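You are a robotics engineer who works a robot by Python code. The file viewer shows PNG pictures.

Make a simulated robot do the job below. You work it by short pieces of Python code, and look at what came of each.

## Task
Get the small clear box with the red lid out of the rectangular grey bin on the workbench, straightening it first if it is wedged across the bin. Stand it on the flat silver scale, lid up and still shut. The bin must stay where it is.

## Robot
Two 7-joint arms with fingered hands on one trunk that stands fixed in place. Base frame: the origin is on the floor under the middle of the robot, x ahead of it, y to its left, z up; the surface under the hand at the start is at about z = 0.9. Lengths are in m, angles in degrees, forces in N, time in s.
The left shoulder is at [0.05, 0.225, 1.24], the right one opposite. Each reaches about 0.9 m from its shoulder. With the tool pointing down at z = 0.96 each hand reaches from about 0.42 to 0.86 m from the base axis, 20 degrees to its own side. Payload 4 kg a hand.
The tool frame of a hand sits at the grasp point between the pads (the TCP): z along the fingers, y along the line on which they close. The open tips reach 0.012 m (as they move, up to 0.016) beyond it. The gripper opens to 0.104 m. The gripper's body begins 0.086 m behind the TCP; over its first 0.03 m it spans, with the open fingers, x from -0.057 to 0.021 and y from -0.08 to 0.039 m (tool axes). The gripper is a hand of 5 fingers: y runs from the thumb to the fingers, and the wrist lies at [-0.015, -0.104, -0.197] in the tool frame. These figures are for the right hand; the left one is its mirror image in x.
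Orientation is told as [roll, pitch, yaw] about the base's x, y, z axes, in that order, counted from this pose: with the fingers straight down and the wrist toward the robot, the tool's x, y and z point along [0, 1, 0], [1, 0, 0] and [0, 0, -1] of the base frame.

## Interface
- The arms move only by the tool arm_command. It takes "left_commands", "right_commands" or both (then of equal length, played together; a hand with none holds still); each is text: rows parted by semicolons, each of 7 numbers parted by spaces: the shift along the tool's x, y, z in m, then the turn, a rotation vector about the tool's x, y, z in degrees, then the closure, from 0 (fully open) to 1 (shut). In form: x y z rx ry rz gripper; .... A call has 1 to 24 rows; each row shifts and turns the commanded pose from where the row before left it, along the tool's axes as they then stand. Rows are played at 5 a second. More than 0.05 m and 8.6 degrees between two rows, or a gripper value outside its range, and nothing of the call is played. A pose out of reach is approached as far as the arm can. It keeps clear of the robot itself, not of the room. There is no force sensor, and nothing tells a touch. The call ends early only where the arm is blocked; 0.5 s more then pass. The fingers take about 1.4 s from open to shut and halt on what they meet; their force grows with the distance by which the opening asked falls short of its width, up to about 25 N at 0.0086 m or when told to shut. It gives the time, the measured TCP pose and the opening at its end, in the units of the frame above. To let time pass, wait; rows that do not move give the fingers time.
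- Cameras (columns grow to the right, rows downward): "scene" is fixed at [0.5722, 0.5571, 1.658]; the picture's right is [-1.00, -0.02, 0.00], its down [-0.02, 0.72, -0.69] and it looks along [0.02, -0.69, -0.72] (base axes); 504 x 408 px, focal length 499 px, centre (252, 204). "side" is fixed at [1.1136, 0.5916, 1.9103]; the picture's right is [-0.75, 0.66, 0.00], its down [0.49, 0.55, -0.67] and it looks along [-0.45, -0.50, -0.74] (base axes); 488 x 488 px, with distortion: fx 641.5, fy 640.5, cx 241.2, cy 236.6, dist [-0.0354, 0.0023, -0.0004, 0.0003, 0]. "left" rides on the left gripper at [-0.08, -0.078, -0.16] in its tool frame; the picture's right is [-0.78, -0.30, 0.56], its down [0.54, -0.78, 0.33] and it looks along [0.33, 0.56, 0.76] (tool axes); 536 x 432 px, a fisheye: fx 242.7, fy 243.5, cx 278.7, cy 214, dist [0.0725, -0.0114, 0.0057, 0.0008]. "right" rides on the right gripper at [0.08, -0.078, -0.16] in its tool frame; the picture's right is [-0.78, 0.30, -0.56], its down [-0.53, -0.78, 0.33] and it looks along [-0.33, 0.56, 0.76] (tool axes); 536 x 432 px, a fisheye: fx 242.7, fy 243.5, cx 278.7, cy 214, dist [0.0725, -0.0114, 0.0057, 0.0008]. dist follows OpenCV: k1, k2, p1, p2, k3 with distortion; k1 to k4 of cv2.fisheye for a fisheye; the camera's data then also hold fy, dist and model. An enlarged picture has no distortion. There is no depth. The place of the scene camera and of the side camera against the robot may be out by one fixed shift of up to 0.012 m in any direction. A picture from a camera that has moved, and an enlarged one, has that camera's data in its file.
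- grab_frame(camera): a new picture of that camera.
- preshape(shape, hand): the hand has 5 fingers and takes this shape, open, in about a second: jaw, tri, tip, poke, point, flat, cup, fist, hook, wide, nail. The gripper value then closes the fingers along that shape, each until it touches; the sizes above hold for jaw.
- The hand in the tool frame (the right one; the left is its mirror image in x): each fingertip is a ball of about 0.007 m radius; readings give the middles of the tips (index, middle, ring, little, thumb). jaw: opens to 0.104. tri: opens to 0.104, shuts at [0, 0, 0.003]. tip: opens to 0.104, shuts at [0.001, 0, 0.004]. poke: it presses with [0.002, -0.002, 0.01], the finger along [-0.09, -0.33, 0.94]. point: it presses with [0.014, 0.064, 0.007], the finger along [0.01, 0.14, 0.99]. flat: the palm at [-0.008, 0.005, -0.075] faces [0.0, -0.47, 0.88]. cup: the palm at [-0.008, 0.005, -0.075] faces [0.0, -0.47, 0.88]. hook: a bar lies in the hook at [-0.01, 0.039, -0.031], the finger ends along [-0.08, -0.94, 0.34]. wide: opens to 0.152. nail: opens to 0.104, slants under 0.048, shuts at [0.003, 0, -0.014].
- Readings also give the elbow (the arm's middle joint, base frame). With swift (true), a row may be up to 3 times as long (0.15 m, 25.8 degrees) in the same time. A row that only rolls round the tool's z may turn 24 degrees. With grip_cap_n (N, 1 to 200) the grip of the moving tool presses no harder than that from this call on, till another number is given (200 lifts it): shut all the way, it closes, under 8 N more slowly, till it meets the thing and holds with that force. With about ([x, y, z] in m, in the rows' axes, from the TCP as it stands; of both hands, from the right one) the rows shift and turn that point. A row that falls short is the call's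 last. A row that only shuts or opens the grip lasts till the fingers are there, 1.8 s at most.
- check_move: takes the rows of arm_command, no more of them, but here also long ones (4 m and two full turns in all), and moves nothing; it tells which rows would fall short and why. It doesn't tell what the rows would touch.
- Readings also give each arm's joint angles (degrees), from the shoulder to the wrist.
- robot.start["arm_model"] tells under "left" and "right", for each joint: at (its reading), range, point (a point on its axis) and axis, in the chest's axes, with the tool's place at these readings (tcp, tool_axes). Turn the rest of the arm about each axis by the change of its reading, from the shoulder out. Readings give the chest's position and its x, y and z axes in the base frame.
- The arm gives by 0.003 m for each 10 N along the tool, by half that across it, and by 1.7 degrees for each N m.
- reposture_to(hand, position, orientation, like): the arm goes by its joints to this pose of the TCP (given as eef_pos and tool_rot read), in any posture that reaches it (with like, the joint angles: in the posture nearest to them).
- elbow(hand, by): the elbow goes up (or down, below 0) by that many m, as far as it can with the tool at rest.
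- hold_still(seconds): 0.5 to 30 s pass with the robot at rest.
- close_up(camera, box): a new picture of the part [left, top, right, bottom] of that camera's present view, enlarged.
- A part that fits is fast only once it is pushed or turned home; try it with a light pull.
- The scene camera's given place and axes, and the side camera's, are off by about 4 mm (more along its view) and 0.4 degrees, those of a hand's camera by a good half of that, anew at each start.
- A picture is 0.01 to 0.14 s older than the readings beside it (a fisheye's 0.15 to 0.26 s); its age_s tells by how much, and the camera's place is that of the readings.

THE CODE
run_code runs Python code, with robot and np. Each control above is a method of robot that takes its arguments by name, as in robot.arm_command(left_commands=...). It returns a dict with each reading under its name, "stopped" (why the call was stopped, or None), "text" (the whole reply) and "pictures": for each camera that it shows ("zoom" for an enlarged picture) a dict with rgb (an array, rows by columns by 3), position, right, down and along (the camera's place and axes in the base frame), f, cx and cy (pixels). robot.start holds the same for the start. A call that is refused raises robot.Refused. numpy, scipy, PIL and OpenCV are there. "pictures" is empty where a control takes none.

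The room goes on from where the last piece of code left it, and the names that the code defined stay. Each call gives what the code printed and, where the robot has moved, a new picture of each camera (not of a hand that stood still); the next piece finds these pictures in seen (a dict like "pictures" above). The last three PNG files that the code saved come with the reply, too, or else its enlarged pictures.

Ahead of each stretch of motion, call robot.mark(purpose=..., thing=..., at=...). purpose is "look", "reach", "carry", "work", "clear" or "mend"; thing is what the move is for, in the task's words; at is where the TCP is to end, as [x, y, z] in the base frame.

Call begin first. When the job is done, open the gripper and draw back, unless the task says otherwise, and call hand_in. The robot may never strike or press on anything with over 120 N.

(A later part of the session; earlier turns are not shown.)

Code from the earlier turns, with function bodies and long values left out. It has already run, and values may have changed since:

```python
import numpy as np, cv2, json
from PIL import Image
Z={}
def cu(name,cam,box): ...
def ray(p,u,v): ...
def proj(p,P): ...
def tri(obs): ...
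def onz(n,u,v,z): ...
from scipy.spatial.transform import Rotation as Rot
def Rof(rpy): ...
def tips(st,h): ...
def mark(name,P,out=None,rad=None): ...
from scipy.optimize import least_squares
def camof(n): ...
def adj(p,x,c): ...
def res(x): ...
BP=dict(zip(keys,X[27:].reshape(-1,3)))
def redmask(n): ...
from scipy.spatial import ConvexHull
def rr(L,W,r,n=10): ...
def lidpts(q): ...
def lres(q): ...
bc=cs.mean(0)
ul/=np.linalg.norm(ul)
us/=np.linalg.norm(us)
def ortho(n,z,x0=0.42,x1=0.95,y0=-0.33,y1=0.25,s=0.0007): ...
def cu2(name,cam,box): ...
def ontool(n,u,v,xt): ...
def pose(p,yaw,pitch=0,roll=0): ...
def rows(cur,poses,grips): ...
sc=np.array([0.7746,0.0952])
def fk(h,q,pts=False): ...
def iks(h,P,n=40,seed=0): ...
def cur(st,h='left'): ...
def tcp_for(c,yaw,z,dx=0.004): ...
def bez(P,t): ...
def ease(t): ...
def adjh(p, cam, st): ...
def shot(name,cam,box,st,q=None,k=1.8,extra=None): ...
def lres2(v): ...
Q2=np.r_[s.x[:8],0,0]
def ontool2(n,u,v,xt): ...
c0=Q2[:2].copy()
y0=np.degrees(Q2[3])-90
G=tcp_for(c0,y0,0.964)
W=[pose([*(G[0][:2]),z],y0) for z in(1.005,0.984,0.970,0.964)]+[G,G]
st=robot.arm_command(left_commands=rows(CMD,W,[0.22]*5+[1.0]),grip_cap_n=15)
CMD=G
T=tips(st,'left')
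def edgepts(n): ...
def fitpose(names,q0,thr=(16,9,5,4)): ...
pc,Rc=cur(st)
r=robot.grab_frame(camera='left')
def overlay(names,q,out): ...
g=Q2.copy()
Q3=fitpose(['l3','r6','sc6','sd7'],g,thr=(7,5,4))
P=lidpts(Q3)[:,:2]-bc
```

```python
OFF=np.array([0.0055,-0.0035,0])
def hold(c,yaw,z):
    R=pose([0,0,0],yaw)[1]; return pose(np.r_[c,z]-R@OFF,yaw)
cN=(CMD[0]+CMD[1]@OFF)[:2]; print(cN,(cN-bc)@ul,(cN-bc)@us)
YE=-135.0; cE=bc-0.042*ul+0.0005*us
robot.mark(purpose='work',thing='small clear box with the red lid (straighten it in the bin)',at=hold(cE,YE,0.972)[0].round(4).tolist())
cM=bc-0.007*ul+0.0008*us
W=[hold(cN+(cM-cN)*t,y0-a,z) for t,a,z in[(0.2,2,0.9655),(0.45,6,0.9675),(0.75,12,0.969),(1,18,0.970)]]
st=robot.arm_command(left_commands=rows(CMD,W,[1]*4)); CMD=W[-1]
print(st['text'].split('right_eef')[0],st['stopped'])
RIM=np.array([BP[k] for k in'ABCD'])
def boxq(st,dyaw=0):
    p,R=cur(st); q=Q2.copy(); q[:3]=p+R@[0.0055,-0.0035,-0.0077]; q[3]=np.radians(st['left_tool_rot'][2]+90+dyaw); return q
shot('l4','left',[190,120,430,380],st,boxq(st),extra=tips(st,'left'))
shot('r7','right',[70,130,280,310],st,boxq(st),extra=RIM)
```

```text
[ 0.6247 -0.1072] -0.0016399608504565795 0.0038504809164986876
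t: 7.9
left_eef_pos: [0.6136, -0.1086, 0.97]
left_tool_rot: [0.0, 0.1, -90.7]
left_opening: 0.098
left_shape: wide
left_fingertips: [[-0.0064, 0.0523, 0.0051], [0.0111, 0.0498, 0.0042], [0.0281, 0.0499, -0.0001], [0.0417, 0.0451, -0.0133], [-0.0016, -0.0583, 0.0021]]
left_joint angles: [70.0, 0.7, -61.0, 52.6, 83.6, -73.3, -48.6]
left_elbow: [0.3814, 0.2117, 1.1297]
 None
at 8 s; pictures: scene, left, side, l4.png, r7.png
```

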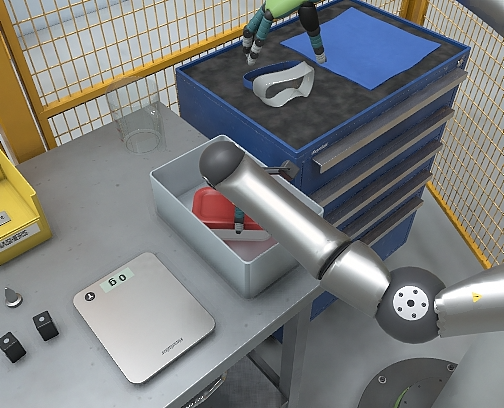

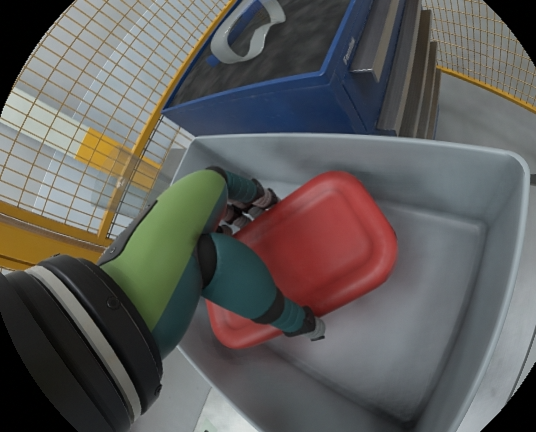

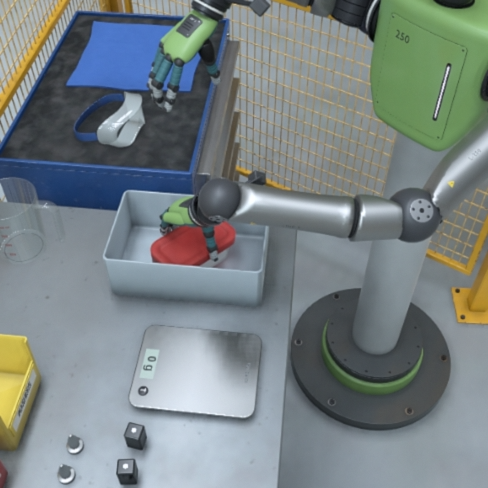

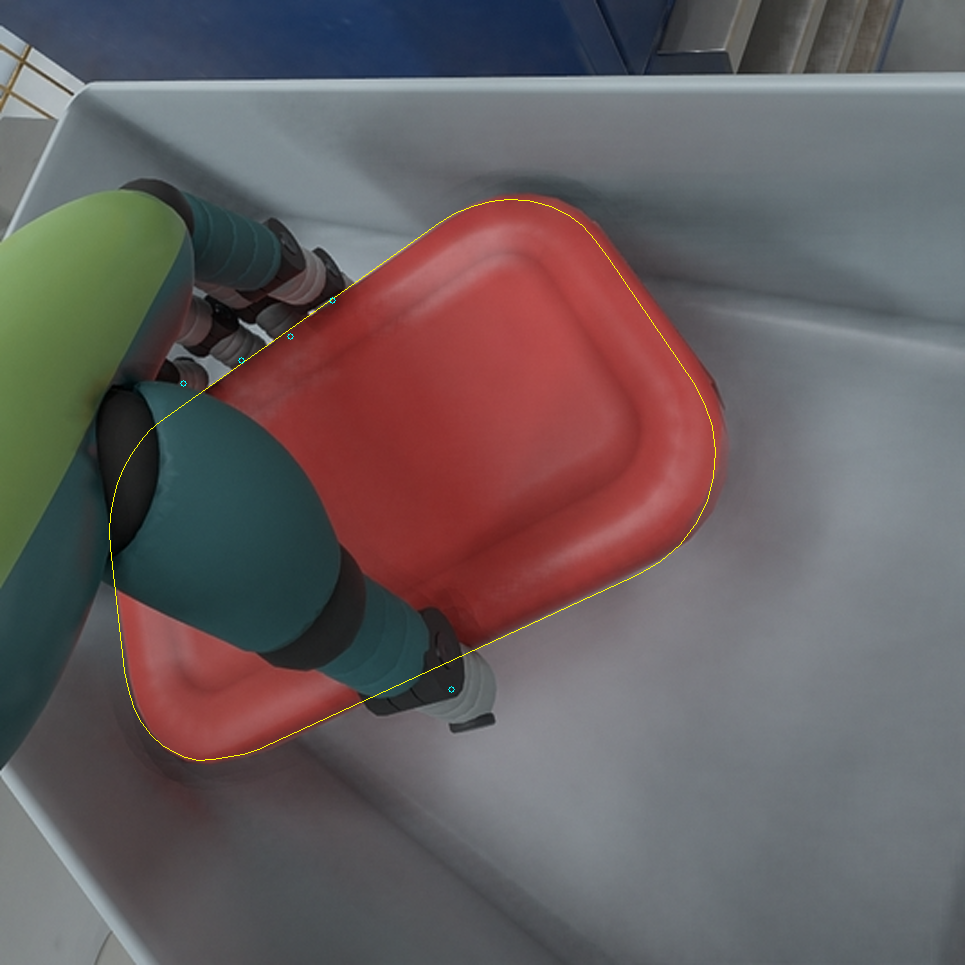

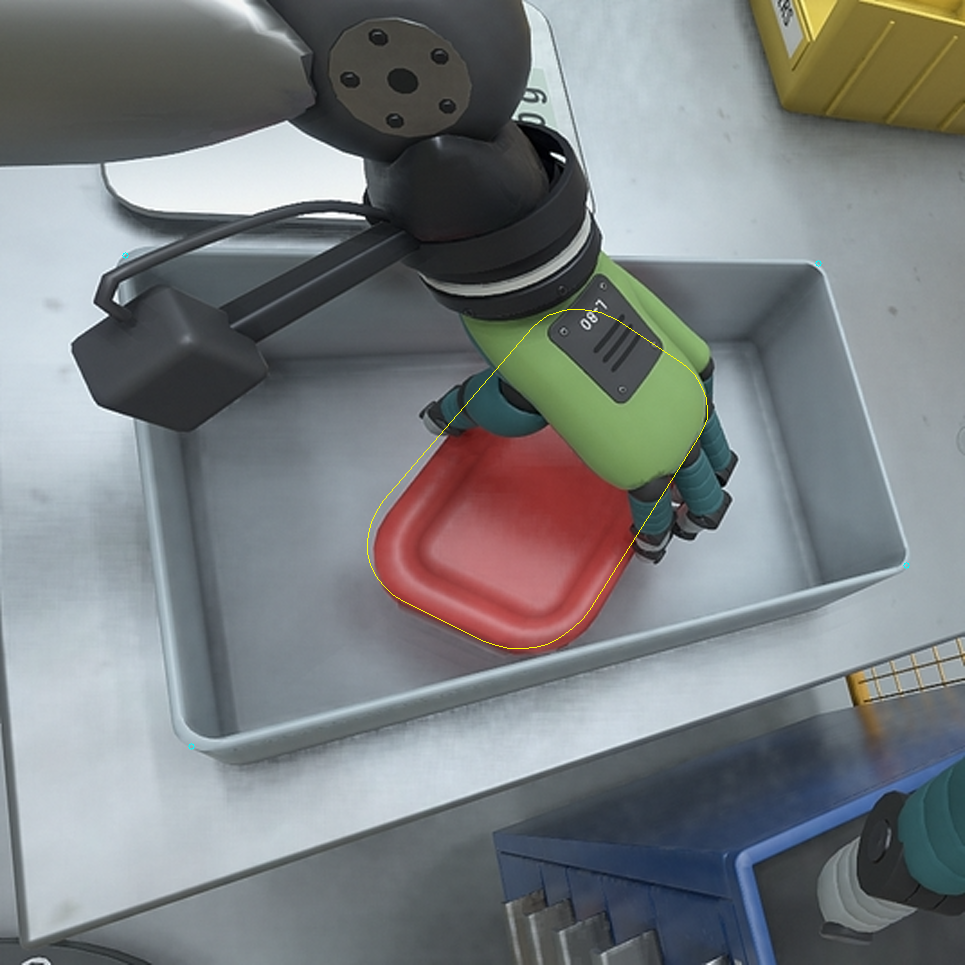

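```python
ya=y0-18
for YE,s_ in[(-135,0.042),(-130,0.04),(-125,0.035)]:
    cE=bc-s_*ul+0.001*us
    n=7; Wt=[hold(cM+(cE-cM)*min(1,(i/n)*1.15),ya+(YE-ya)*t,0.970+0.004*i/n) for i,t in zip(range(1,n+1),[0.12,0.29,0.46,0.63,0.8,0.93,1])]
    Wl=[hold(cE,YE,z) for z in(0.99,1.02,1.055,1.085,1.10)]
    print(YE,robot.check_move(left_commands=rows(CMD,Wt+Wl,[1]*12))['text'])
```

```text
-135 every row is in reach
left fingertips at the last pose, as now bent (base frame): [[0.549, -0.11, 1.095], [0.562, -0.121, 1.096], [0.574, -0.133, 1.1], [0.587, -0.139, 1.113], [0.63, -0.036, 1.098]]
-130 every row is in reach
left fingertips at the last pose, as now bent (base frame): [[0.553, -0.116, 1.095], [0.567, -0.125, 1.096], [0.58, -0.136, 1.1], [0.594, -0.141, 1.113], [0.627, -0.035, 1.098]]
-125 every row is in reach
left fingertips at the last pose, as now bent (base frame): [[0.559, -0.123, 1.095], [0.574, -0.131, 1.096], [0.588, -0.141, 1.1], [0.603, -0.145, 1.113], [0.627, -0.036, 1.098]]
at 8 s; pictures: scene, side
```

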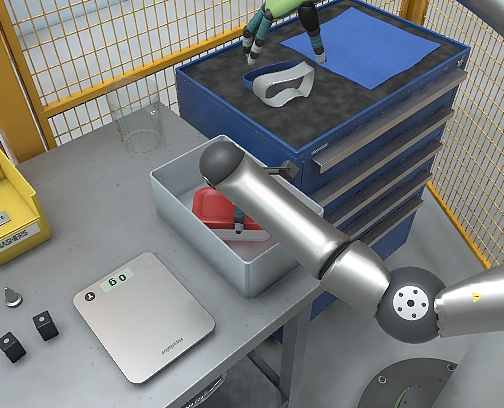

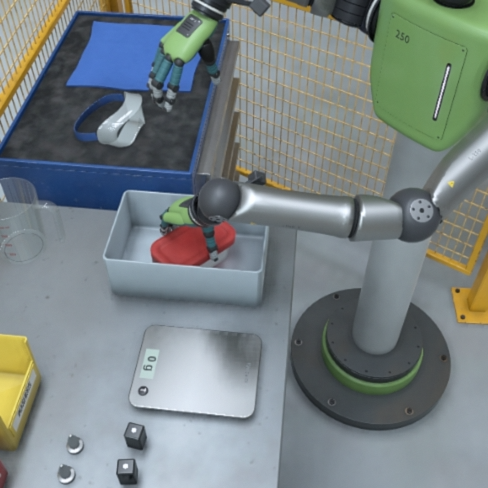

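```python
SH=np.array([0.05,0.224,1.2409])
def arm(P,sw):
    w=P[0]+P[1]@[0.015,-0.104,-0.197]; d=w-SH; L=np.linalg.norm(d); d=d/L
    a=(0.3505**2-0.3306**2+L*L)/(2*L); r=np.sqrt(max(0,0.3505**2-a*a))
    h=np.cross([0,0,1],d); h/=np.linalg.norm(h); v=np.cross(d,h)
    e=SH+a*d+r*(np.cos(np.radians(sw))*h+np.sin(np.radians(sw))*v)
    cam=P[0]+P[1]@[-0.084,-0.085,-0.170]; f=(e-w)/np.linalg.norm(e-w); t=max(0,(cam-w)@f)
    return e,np.linalg.norm(cam-w-t*f),L
for sw in(-45,-30,-15,0): print(sw,arm(CMD,sw))
print(st['left_elbow'])
for s_ in(0.035,0.048):
  for YE in(-105,-110,-115,-120,-125,-130,-135):
    P=hold(bc-s_*ul,YE,0.974)
    print(s_,YE,round(arm(P,0)[2],3),[round(arm(P,sw)[1],3) for sw in(-60,-30,0,30,60,90)])
```

```text
-45 (array([0.3739, 0.1967, 1.1097]), np.float64(0.07690930546140369), np.float64(0.6274808325826985))
-30 (array([0.3846, 0.2151, 1.137 ]), np.float64(0.08234962521187311), np.float64(0.6274808325826985))
-15 (array([0.393 , 0.226 , 1.1687]), np.float64(0.08647581918566093), np.float64(0.6274808325826985))
0 (array([0.3984, 0.2287, 1.2027]), np.float64(0.08938025462818974), np.float64(0.6274808325826985))
[0.3814, 0.2117, 1.1297]
0.035 -105 0.627 [np.float64(0.048), np.float64(0.063), np.float64(0.073), np.float64(0.079), np.float64(0.08), np.float64(0.077)]
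0.035 -110 0.635 [np.float64(0.038), np.float64(0.054), np.float64(0.065), np.float64(0.072), np.float64(0.075), np.float64(0.073)]
0.035 -115 0.644 [np.float64(0.029), np.float64(0.045), np.float64(0.057), np.float64(0.065), np.float64(0.069), np.float64(0.069)]
0.035 -120 0.653 [np.float64(0.021), np.float64(0.036), np.float64(0.049), np.float64(0.058), np.float64(0.063), np.float64(0.065)]
0.035 -125 0.661 [np.float64(0.017), np.float64(0.029), np.float64(0.042), np.float64(0.051), np.float64(0.058), np.float64(0.061)]
0.035 -130 0.669 [np.float64(0.021), np.float64(0.028), np.float64(0.038), np.float64(0.047), np.float64(0.053), np.float64(0.057)]
0.035 -135 0.677 [np.float64(0.032), np.float64(0.034), np.float64(0.039), np.float64(0.044), np.float64(0.049), np.float64(0.053)]
0.048 -105 0.615 [np.float64(0.049), np.float64(0.065), np.float64(0.076), np.float64(0.081), np.float64(0.083), np.float64(0.08)]
0.048 -110 0.624 [np.float64(0.039), np.float64(0.056), np.float64(0.068), np.float64(0.075), np.float64(0.078), np.float64(0.076)]
0.048 -115 0.633 [np.float64(0.03), np.float64(0.047), np.float64(0.06), np.float64(0.068), np.float64(0.073), np.float64(0.073)]
0.048 -120 0.641 [np.float64(0.02), np.float64(0.038), np.float64(0.052), np.float64(0.062), np.float64(0.068), np.float64(0.069)]
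0.048 -125 0.649 [np.float64(0.013), np.float64(0.03), np.float64(0.044), np.float64(0.056), np.float64(0.063), np.float64(0.066)]
0.048 -130 0.658 [np.float64(0.014), np.float64(0.025), np.float64(0.039), np.float64(0.051), np.float64(0.059), np.float64(0.064)]
0.048 -135 0.665 [np.float64(0.022), np.float64(0.027), np.float64(0.037), np.float64(0.048), np.float64(0.056), np.float64(0.062)]
at 8 s; pictures: none, as the robot has not moved
```

```python
r=robot.check_move(left_commands=rows(CMD,[hold(bc-0.042*ul,-130,0.974)],[1])); print({k:v for k,v in r.items() if k!='pictures'})
# hypothetical poses, only checked: wrist fixed, camera aimed straight at the forearm of a near-straight arm
for roll in(-25,-15,0,15,25):
  for L in(0.676,):
    R=pose([0,0,0],-128,0,roll)[1]; d=np.array([0.62,-0.2,0.05]); w=SH+d/np.linalg.norm(d)*L
    P=(w-R@[0.015,-0.104,-0.197],R)
    print(roll,[round(float(arm(P,sw)[1]),3) for sw in(-90,-30,30,90)],robot.check_move(left_commands=rows(CMD,[pose([0.6,-0.05,1.1],-90),P],[1,1]))['text'].split('\n')[0])
```

```text
{'stopped': None, 'text': 'every row is in reach\nleft fingertips at the last pose, as now bent (base frame): [[0.551, -0.115, 0.969], [0.565, -0.124, 0.97], [0.578, -0.135, 0.974], [0.592, -0.14, 0.987], [0.625, -0.034, 0.972]]', 'every row is in reach': '', 'left fingertips at the last pose, as now bent (base frame)': [[0.551, -0.115, 0.969], [0.565, -0.124, 0.97], [0.578, -0.135, 0.974], [0.592, -0.14, 0.987], [0.625, -0.034, 0.972]]}
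-25 [0.041, 0.032, 0.02, 0.021] every row is in reach
-15 [0.027, 0.015, 0.006, 0.018] every row is in reach
0 [0.017, 0.014, 0.026, 0.036] every row is in reach
15 [0.035, 0.039, 0.051, 0.057] every row is in reach
25 [0.05, 0.054, 0.065, 0.071] every row is in reach
at 8 s; pictures: scene, side
```

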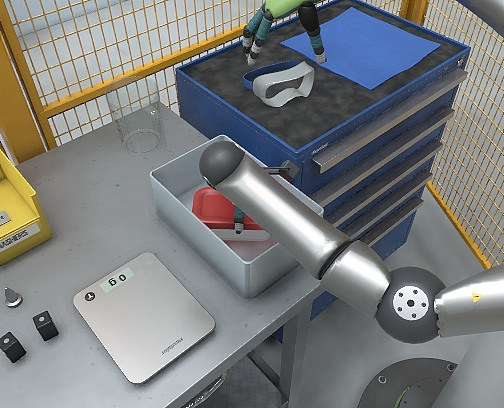

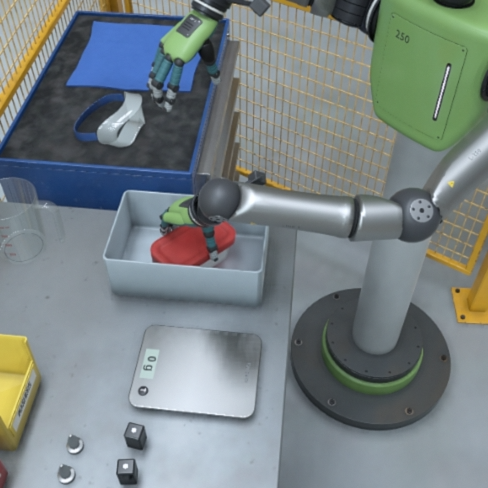

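```python
def iksw(P,sw,q0):
    e=arm(P,sw)[0]
    def f(q):
        p,R,J=fk('left',q,True); return np.r_[(p-P[0])*5,Rot.from_matrix(R.T@P[1]).as_rotvec(),(J[3]-e)*0.5]
    return least_squares(f,q0).x
for sw in(0,20,35,50,60):
    q=np.array(st['left_joint angles'])
    for s2 in np.linspace(-30,sw,5): q=iksw(CMD,s2,q)
    print('sw',sw,'elbow z',arm(CMD,sw)[0][2].round(3),q.round(0))
    for P in[hold(bc-0.048*ul,-115,0.974),hold(bc-0.048*ul,-128,0.974),hold(bc-0.048*ul,-128,1.09),hold([0.68,0.0],-90,1.10),hold(sc,-47.7,1.08),hold(sc,-47.7,0.978)]:
        q=iksw(P,sw,q); print('   ',q.round(0),arm(P,sw)[1].round(3))
```

```text
sw 0 elbow z 1.203 [ 84.   4. -92.  52. 115. -58. -52.]
    [ 84.   5. -92.  50. 123. -73. -77.] 0.06
    [ 84.  -1. -92.  39. 125. -84. -92.] 0.041
    [ 94.  -1. -88.  40. 128. -91. -85.] 0.027
    [ 95.   8. -89.  39. 124. -76. -62.] 0.066
    [ 93.  11. -90.  30. 110. -61. -32.] 0.098
    [ 84.  10. -90.  28. 110. -53. -37.] 0.099
sw 20 elbow z 1.248 [  92.    2. -111.   52.  137.  -51.  -58.]
    [  92.    3. -111.   50.  143.  -67.  -83.] 0.066
    [  90.   -3. -111.   39.  145.  -79.  -96.] 0.049
    [ 100.   -2. -107.   40.  147.  -87.  -91.] 0.035
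    [ 101.    7. -109.   39.  144.  -71.  -67.] 0.068
    [  98.   10. -110.   30.  131.  -56.  -36.] 0.098
    [  89.    9. -111.   28.  131.  -49.  -40.] 0.099
sw 35 elbow z 1.278 [  98.   -1. -125.   52.  155.  -47.  -66.]
    [  98.    0. -125.   50.  160.  -64.  -89.] 0.069
    [  95.   -5. -125.   39.  160.  -77. -101.] 0.054
    [ 105.   -4. -121.   40.  162.  -84.  -95.] 0.039
    [ 106.    5. -123.   39.  160.  -68.  -71.] 0.068
    [ 102.    8. -125.   30.  147.  -53.  -39.] 0.098
    [  92.    7. -126.   28.  148.  -46.  -44.] 0.099
sw 50 elbow z 1.303 [ 103.   -5. -138.   52.  175.  -45.  -75.]
    [ 102.   -4. -138.   50.  176.  -62.  -96.] 0.072
    [  98.   -8. -139.   39.  175.  -76. -106.] 0.058
    [ 109.   -7. -135.   40.  176.  -83. -101.] 0.043
    [ 109.    2. -138.   39.  176.  -67.  -77.] 0.067
    [ 104.    5. -140.   30.  164.  -52.  -44.] 0.097
    [  95.    5. -140.   28.  166.  -45.  -49.] 0.098
sw 60 elbow z 1.317 [ 105.   -8. -147.   52.  188.  -45.  -81.]
    [ 105.   -7. -147.   50.  188.  -63. -101.] 0.073
    [ 100.  -11. -148.   39.  185.  -76. -110.] 0.061
    [ 111.   -9. -144.   40.  186.  -83. -104.] 0.046
    [ 111.   -1. -147.   39.  187.  -67.  -81.] 0.065
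    [ 106.    3. -150.   30.  176.  -51.  -47.] 0.096
    [  96.    3. -150.   28.  179.  -45.  -53.] 0.098
at 8 s; pictures: none, as the robot has not moved
```

```python
YE=-125.0; cE=bc-0.046*ul+0.001*us
robot.mark(purpose='work',thing='small clear box with the red lid (straighten it in the bin)',at=hold(cE,YE,0.974)[0].round(4).tolist())
st=robot.elbow(hand='left',by=0.14); print(st['text'].split('right_eef')[0],st['stopped'])
if st['left_elbow'][2]>1.24 and np.linalg.norm(cur(st)[0]-CMD[0])<0.004:
    Wt=[hold(cM+(cE-cM)*u,ya+(YE-ya)*t,0.970+0.004*t) for u,t in zip([0.15,0.4,0.65,0.85,0.97,1],[0.12,0.32,0.54,0.75,0.91,1])]
    cmd=rows(CMD,Wt,[1]*6); ck=robot.check_move(left_commands=cmd)['text']; print(ck)
    if ck.startswith('every'):
        st=robot.arm_command(left_commands=cmd); CMD=Wt[-1]; print(st['text'].split('right_eef')[0],st['stopped'])
shot('l5','left',[190,120,430,380],st,boxq(st),extra=tips(st,'left'))
shot('r8','right',[40,100,280,310],st,boxq(st),extra=RIM)
shot('sd8','side',[140,140,320,300],st)
```

```text
t: 9.8
left_eef_pos: [0.6136, -0.1086, 0.9699]
left_tool_rot: [0.0, 0.1, -90.7]
left_opening: 0.0977
left_shape: wide
left_fingertips: [[-0.0064, 0.0523, 0.0051], [0.0111, 0.0498, 0.0042], [0.0273, 0.0507, 0.0011], [0.0417, 0.0451, -0.0133], [0.0001, -0.058, 0.0018]]
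left_joint angles: [96.4, 0.4, -120.3, 52.6, 149.1, -47.9, -62.8]
left_elbow: [0.3971, 0.2094, 1.2704]
 None
every row is in reach
left fingertips at the last pose, as now bent (base frame): [[0.552, -0.115, 0.97], [0.567, -0.123, 0.97], [0.58, -0.134, 0.973], [0.595, -0.137, 0.987], [0.62, -0.028, 0.972]]
t: 11.5
left_eef_pos: [0.5866, -0.0758, 0.9737]
left_tool_rot: [0.2, -0.1, -125.1]
left_opening: 0.0976
left_shape: wide
left_fingertips: [[-0.0045, 0.0508, 0.0043], [0.0111, 0.0498, 0.0042], [0.0284, 0.0491, 0.0008], [0.0417, 0.0451, -0.0133], [0.0001, -0.058, 0.0018]]
left_joint angles: [87.7, -0.6, -101.6, 40.9, 135.0, -78.8, -90.9]
left_elbow: [0.3982, 0.2013, 1.2213]
 None
at 12 s; pictures: scene, left, side, l5.png, r8.png, sd8.png
```

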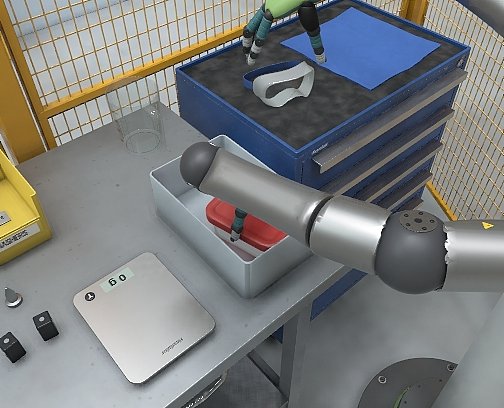

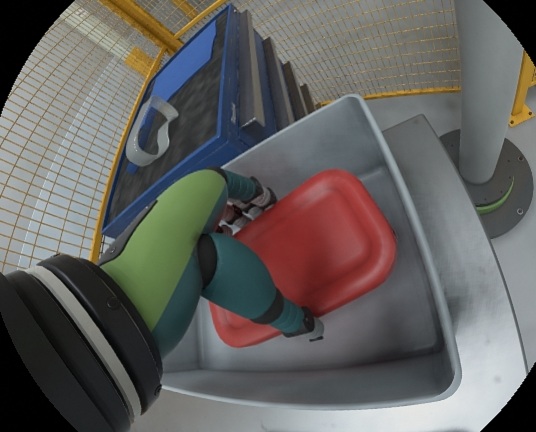

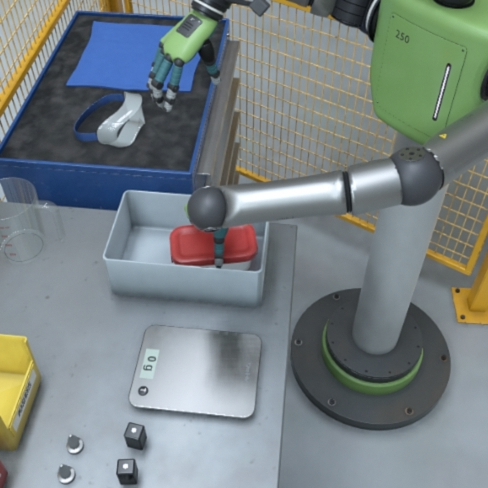

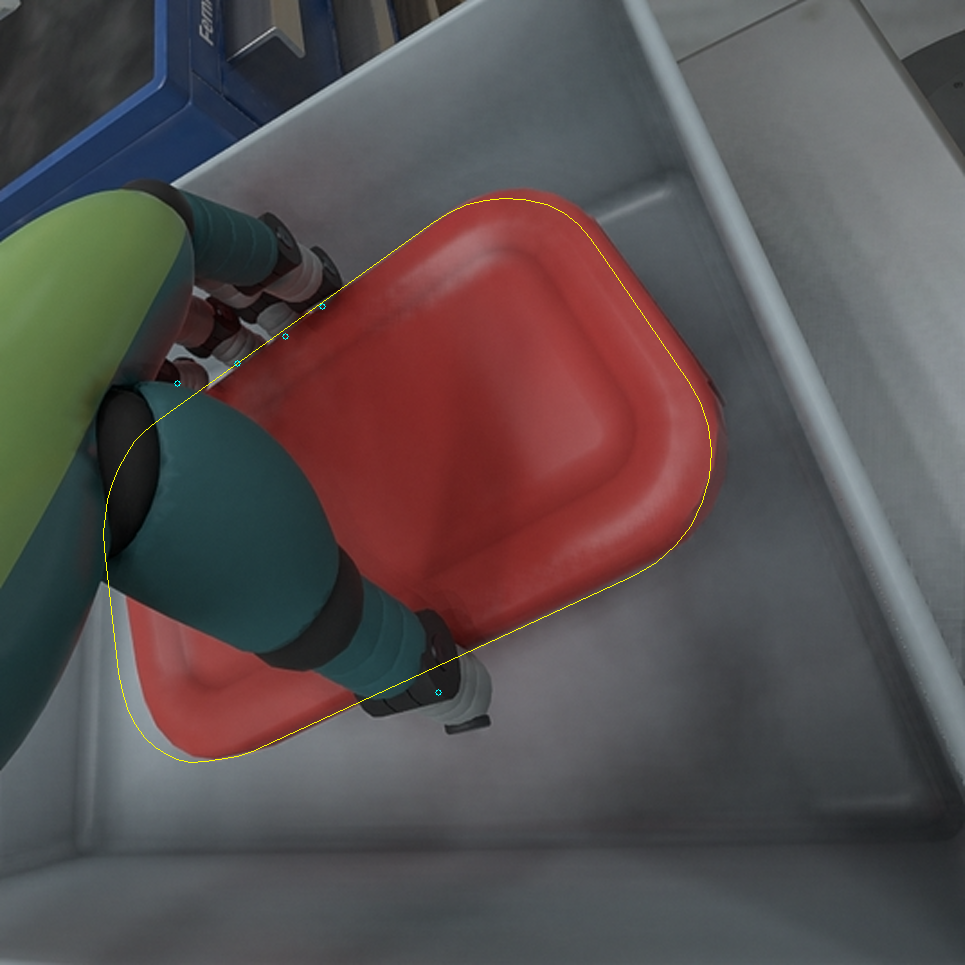

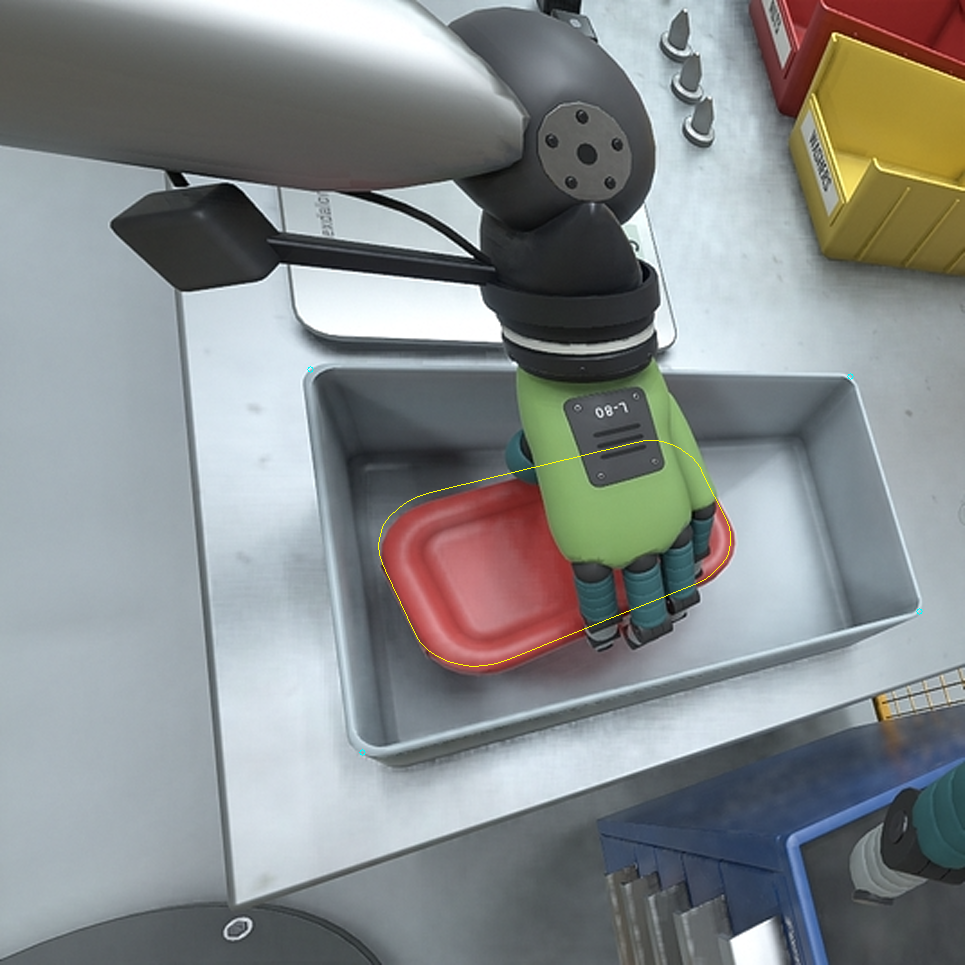

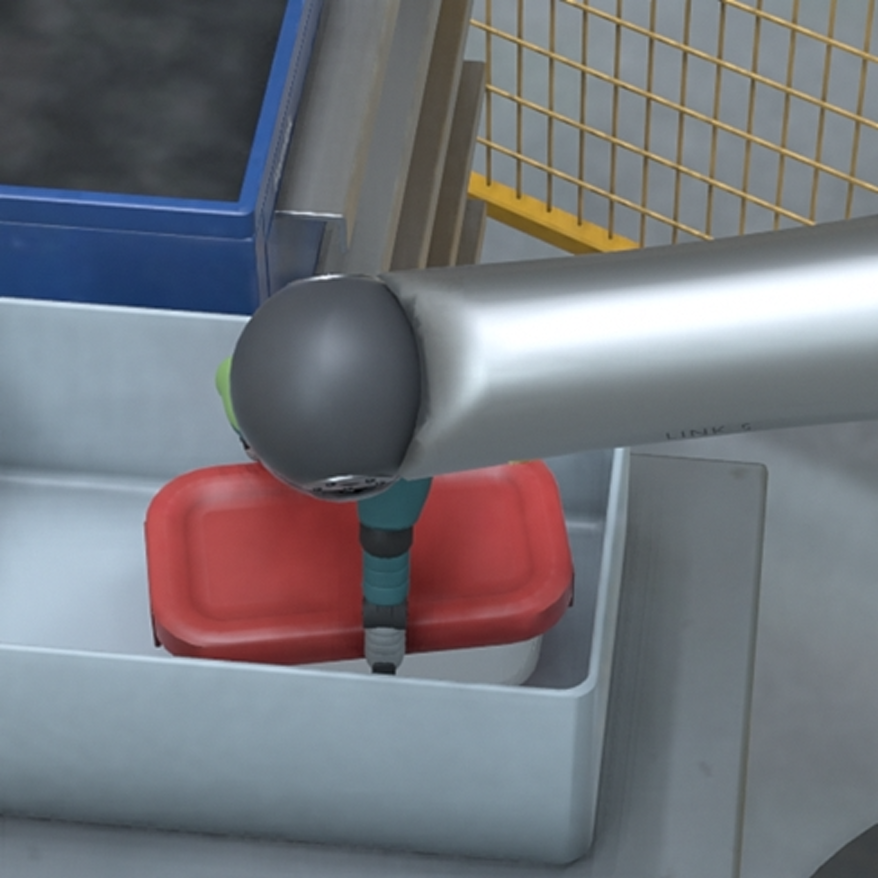

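```python
cp=sc-0.012*ul
OFF=np.array([0.0045,-0.0025,0]); cS=(CMD[0]+CMD[1]@OFF)[:2]
plan=[(0,-121,.983),(0,-115,1.002),(0,-109,1.028),(0,-103,1.056),(0.005,-96,1.082),(.06,-88.5,1.098),(.19,-81,1.105),(.36,-73.5,1.106),(.54,-66,1.105),(.71,-59.5,1.10),(.85,-54,1.088),(.95,-50,1.064),(.99,-48,1.034),(1,-47.7,1.007),(1,-47.7,.992)]
W=[hold(cS+(cp-cS)*t,yw,z) for t,yw,z in plan]
print([round(float(arm(w,0)[1]),3) for w in W])
cmd=rows(CMD,W,[1]*len(W)); ck=robot.check_move(left_commands=cmd)['text']; print(ck)
if ck.startswith('every'):
    robot.mark(purpose='carry',thing='small clear box with the red lid, onto the flat silver scale',at=hold(cp,-47.7,0.977)[0].round(4).tolist())
    st=robot.arm_command(left_commands=cmd); CMD=W[-1]; print(st['text'].split('right_eef')[0],st['stopped'])
    shot('l6','left',[190,120,450,400],st,boxq(st))
    shot('sc7','scene',[55,215,235,390],st,boxq(st))
    shot('sd9','side',[115,270,275,430],st,boxq(st))
```

```text
[0.049, 0.058, 0.067, 0.075, 0.085, 0.092, 0.095, 0.097, 0.098, 0.099, 0.099, 0.099, 0.1, 0.1, 0.1]
every row is in reach
left fingertips at the last pose, as now bent (base frame): [[0.796, 0.058, 0.988], [0.807, 0.07, 0.988], [0.82, 0.081, 0.991], [0.827, 0.094, 1.005], [0.726, 0.142, 0.99]]
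t: 14.9
left_eef_pos: [0.7645, 0.1007, 0.9922]
left_tool_rot: [-0.1, 0.0, -47.6]
left_opening: 0.0982
left_shape: wide
left_fingertips: [[-0.0067, 0.0519, 0.004], [0.0111, 0.0498, 0.0042], [0.0281, 0.0509, 0.0016], [0.0417, 0.0451, -0.0133], [0.0001, -0.058, 0.0018]]
left_joint angles: [92.1, 13.2, -111.9, 36.4, 130.3, -47.3, -36.8]
left_elbow: [0.3945, 0.2864, 1.2442]
 None
at 15 s; pictures: scene, left, side, l6.png, sc7.png, sd9.png
```

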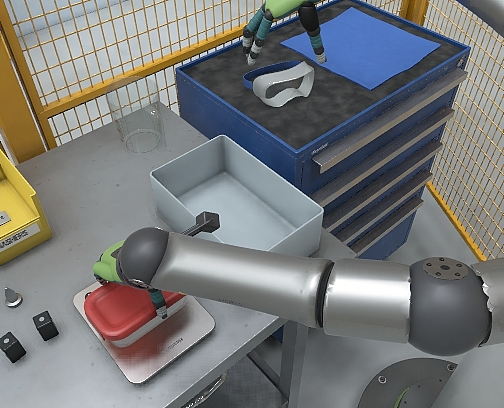

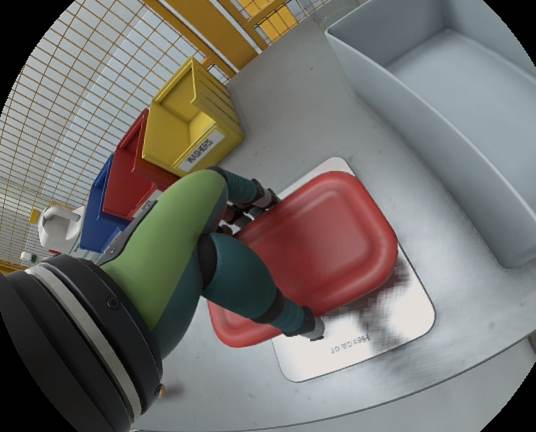

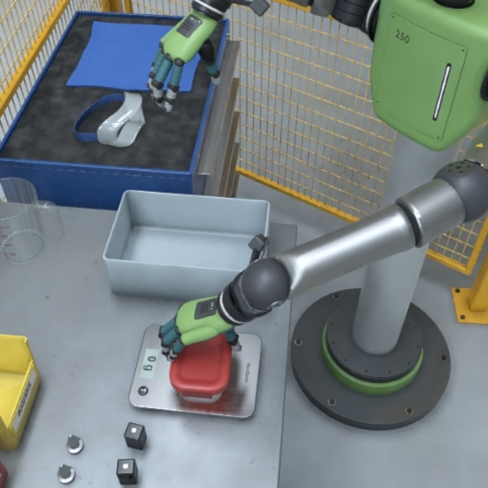

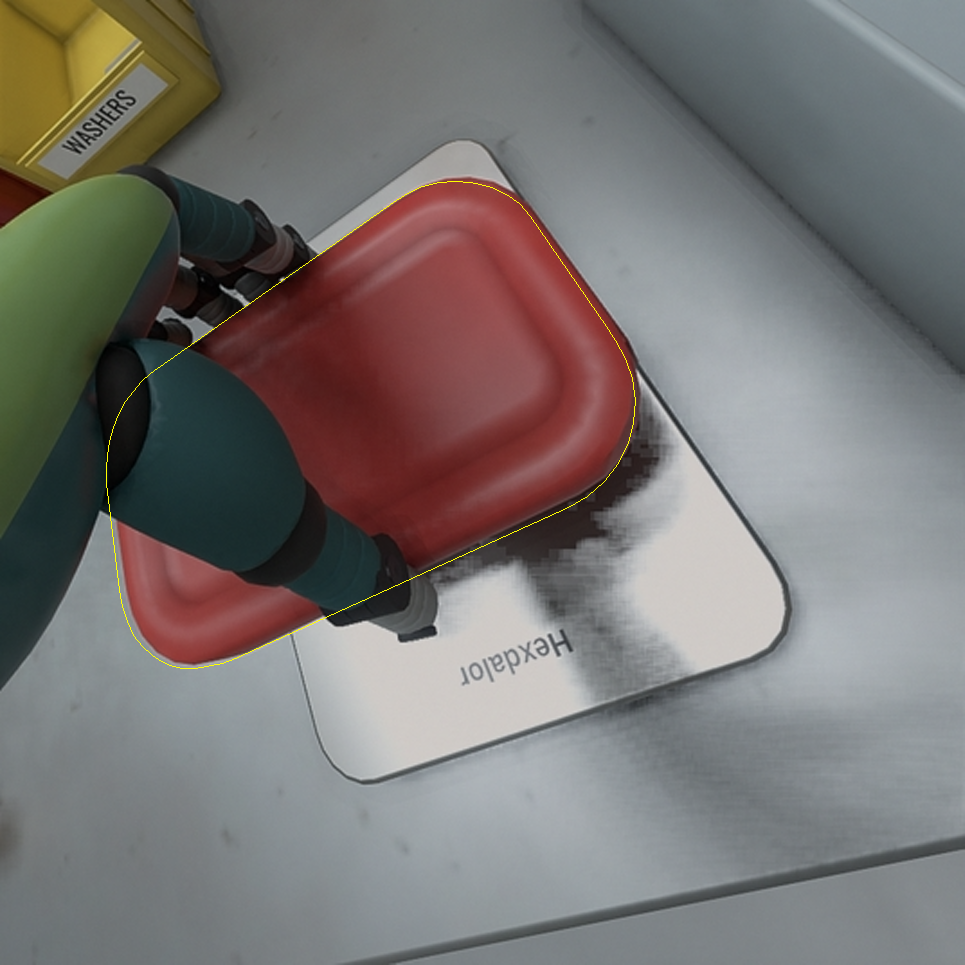

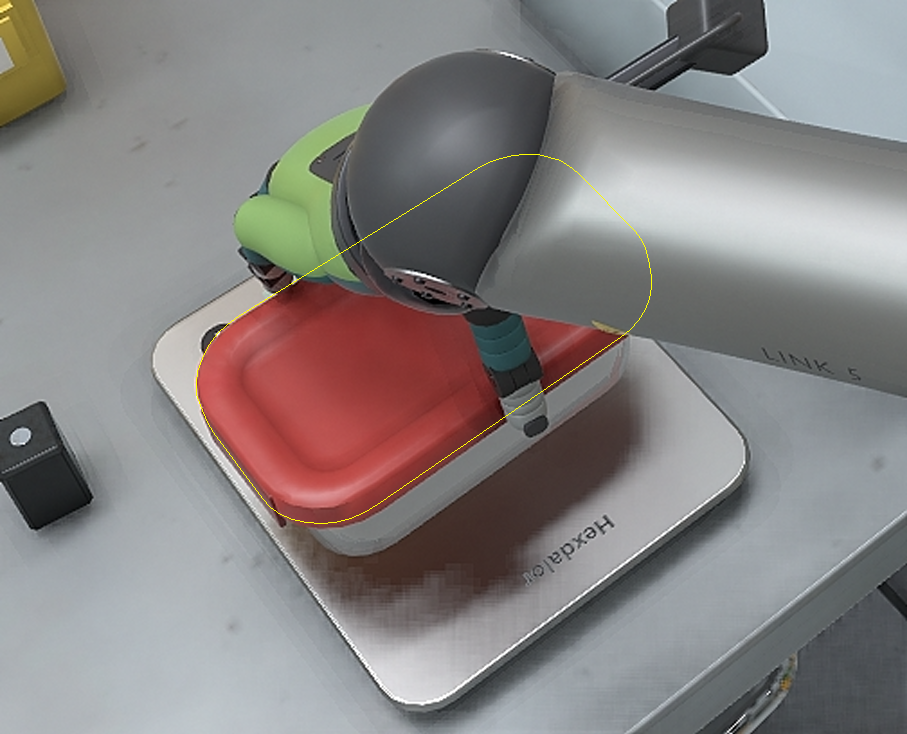

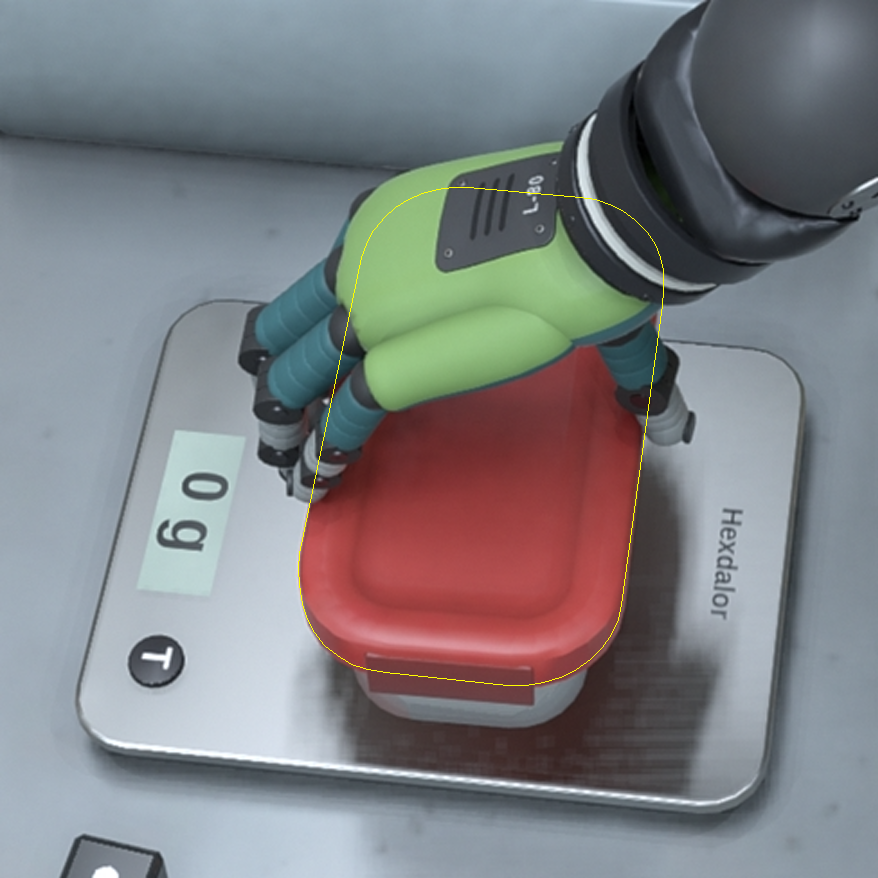

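```python
print('H',tri([('l6',568/1.8,640/1.8),('sc7',604/1.8,524/1.8),('sd9',732/1.8,516/1.8),('r1',78,47)]))
# floor of the bin: inner floor corners
print('floorB',tri([('sc2',211,55),('sd1',108,212),('l2',334/1.8,118/1.8),('l3',343/1.8,140/1.8)]))
# box bottom: silhouette of a rounded base fitted in scene and side
pb=boxq(st)
pts={'sc7':np.array([(330,548),(350,555),(380,551),(420,524),(480,481),(570,418),(610,390)])/1.8,'sd9':np.array([(385,712),(410,720),(460,725),(510,727),(545,720),(572,703)])/1.8}
def base(v):
    a=rr(v[1],v[2],0.02); return Rot.from_euler('z',pb[3]).apply(np.c_[a,np.zeros(len(a))])+[pb[0],pb[1],v[0]]
for W_ in(0.070,0.076,0.08):
    def f(v):
        r=[]
        for n,c in pts.items():
            e=ConvexHull(proj(Z[n],base([v[0],W_+0.071,W_]))).equations; r+=list((c@e[:,:2].T+e[:,2]).max(1))
        return r
    s=least_squares(f,[0.935],x_scale=0.01); print(W_,s.x,np.round(s.fun,1))
print(pb[:3],(pb[:2]-sc)@us,(pb[:2]-sc)@ul)
```

```text
H (array([0.7017, 0.1484, 0.9175]), [2.5, 0.8, 0.9, 2.1])
floorB (array([ 0.6539, -0.2741,  0.9041]), [0.2, 1.4, 1.3, 0.7])
0.07 [0.9312] [-0.5 -0.6 -0.2 -0.7 -1.1 -1.  -0.7  2.   1.5  1.4 -0.3 -1.   0.8]
0.076 [0.938] [-3.  -1.7  0.4  0.6  0.1  0.2  0.2  0.4  2.2  2.2  0.6 -2.  -2.1]
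0.08 [0.9423] [-4.6 -2.2  1.   1.3  0.8  0.9  0.9 -0.   2.7  2.7  1.  -2.7 -4. ]
[0.7662 0.107  0.9999] 0.001712142765654889 -0.014375290672315317
at 15 s; pictures: none, as the robot has not moved
```

```python
cp2=cp-0.001*us
W=[hold(cp2,-47.7,z) for z in(0.985,0.980,0.9775)]
st=robot.arm_command(left_commands=rows(CMD,W,[1]*3)); CMD=W[-1]; print(st['text'].split('right_eef')[0],st['stopped'])
shot('sd10','side',[115,270,275,430],st,boxq(st))
shot('sc8','scene',[55,215,235,390],st,boxq(st))
```

```text
t: 15.8
left_eef_pos: [0.7645, 0.0993, 0.9799]
left_tool_rot: [-0.1, 0.1, -47.6]
left_opening: 0.0982
left_shape: wide
left_fingertips: [[-0.0067, 0.0519, 0.004], [0.0111, 0.0498, 0.0042], [0.0281, 0.0509, 0.0016], [0.0417, 0.0451, -0.0133], [0.0001, -0.058, 0.0018]]
left_joint angles: [90.8, 12.8, -111.4, 35.7, 129.8, -46.8, -37.2]
left_elbow: [0.3964, 0.2819, 1.2379]
 None
at 16 s; pictures: scene, left, side, sd10.png, sc8.png
```

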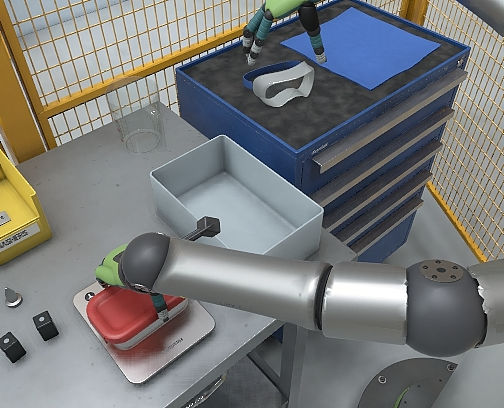

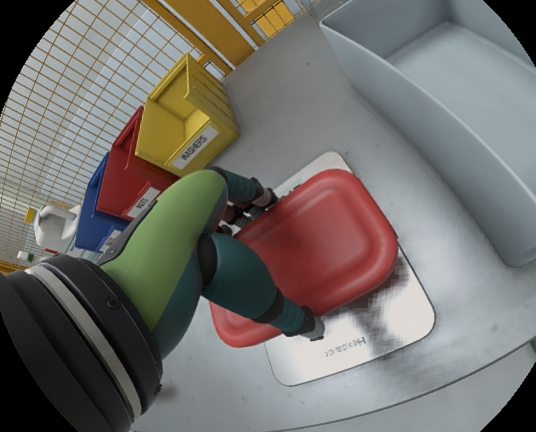

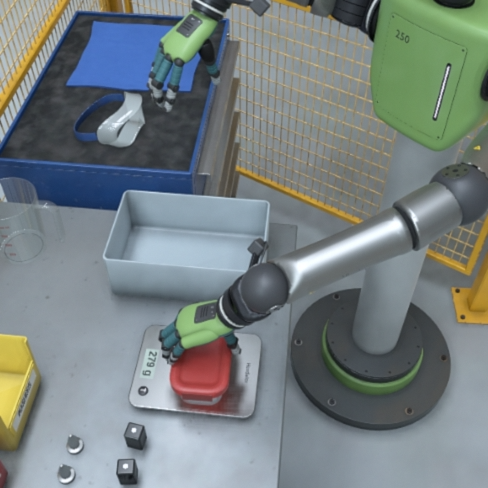

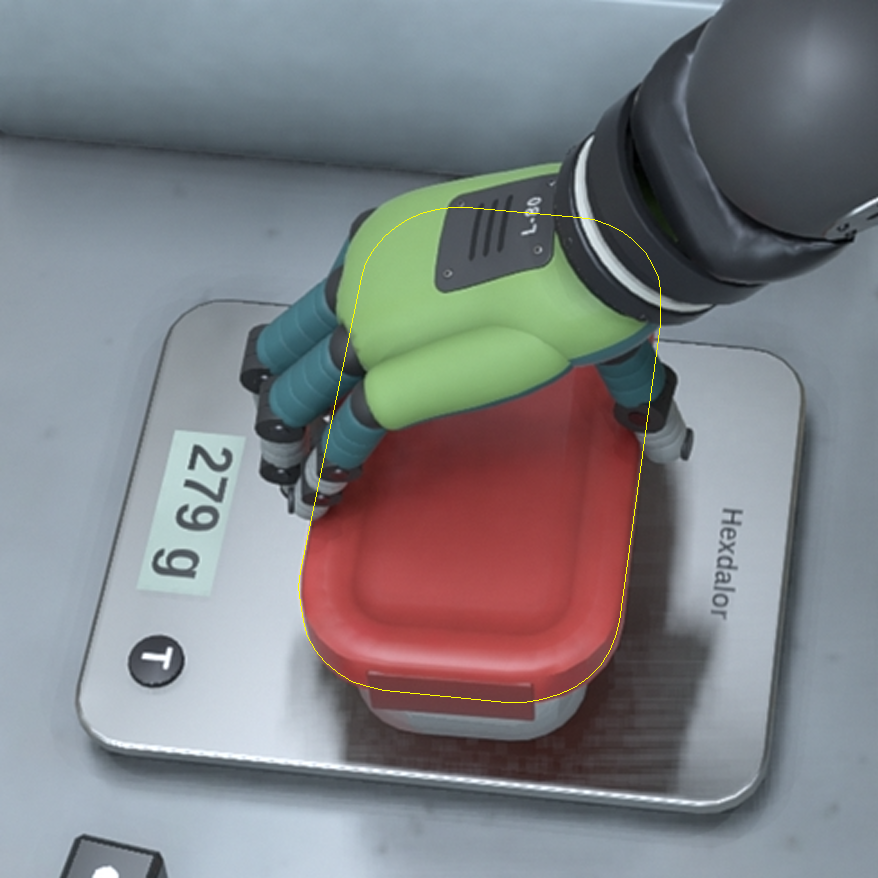

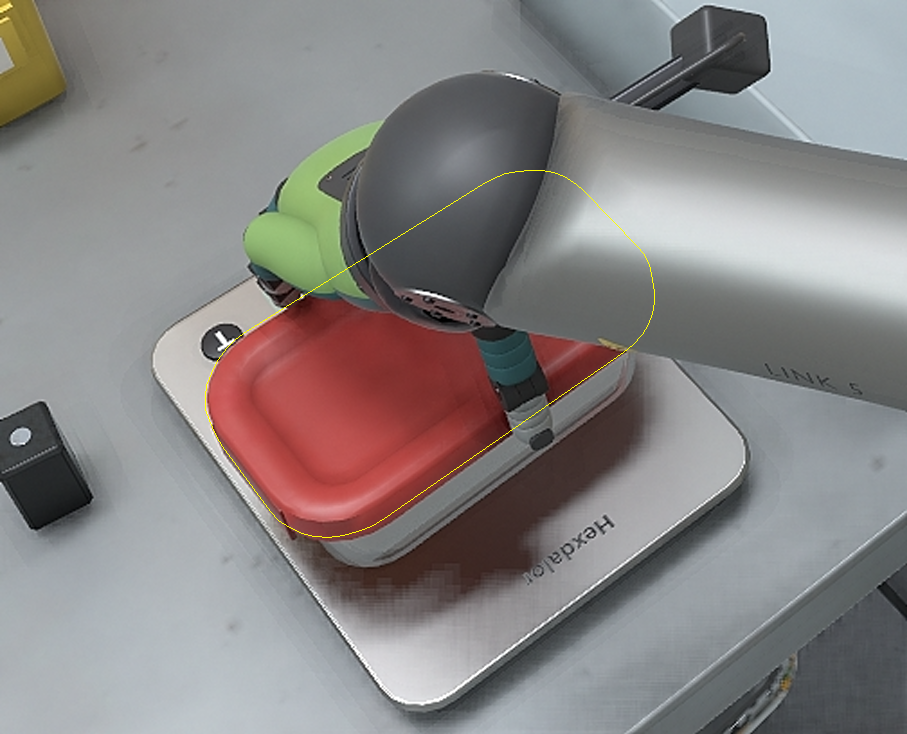

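```python
p=CMD[0]; end=np.array([0.60,0.21,1.15])
robot.mark(purpose='clear',thing='small clear box with the red lid',at=end.tolist())
W=[CMD,pose(p+[0,0,0.012],-47.7),pose(p+[0,0,0.04],-47.7)]
for t in(0.16,0.34,0.52,0.69,0.84,0.95,1):
    W.append(pose(bez([p+[0,0,0.04],p+[0,0,0.14],end],t),-47.7))
gs=[0.15,0.15,0.15]+[0.1,0.05]+[0]*5
cmd=rows(CMD,W,gs); ck=robot.check_move(left_commands=cmd)['text']; print(ck)
if ck.startswith('every'):
    st=robot.arm_command(left_commands=cmd); CMD=W[-1]; print(st['text'].split('right_eef')[0],st['stopped'])
shot('sd11','side',[90,170,310,430],st,extra=RIM)
shot('sc9','scene',[55,120,335,390],st,extra=RIM)
shot('r9','right',[60,70,280,300],st,extra=RIM)
```

```text
every row is in reach
left fingertips at the last pose, as now bent (base frame): [[0.631, 0.168, 1.146], [0.642, 0.181, 1.146], [0.656, 0.191, 1.149], [0.662, 0.205, 1.163], [0.562, 0.253, 1.148]]
t: 19.5
left_eef_pos: [0.5988, 0.2086, 1.1509]
left_tool_rot: [0.0, -0.1, -47.6]
left_opening: 0.1515
left_shape: wide
left_fingertips: [[-0.0063, 0.0827, -0.0156], [0.0114, 0.0833, -0.0134], [0.0278, 0.0844, -0.0171], [0.0456, 0.0776, -0.0378], [0.0, -0.0834, -0.0146]]
left_joint angles: [125.2, 47.4, -123.6, 90.7, 123.1, -48.0, -16.8]
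left_elbow: [0.2596, 0.4699, 1.3752]
 None
at 20 s; pictures: scene, left, side, sd11.png, sc9.png, r9.png
```

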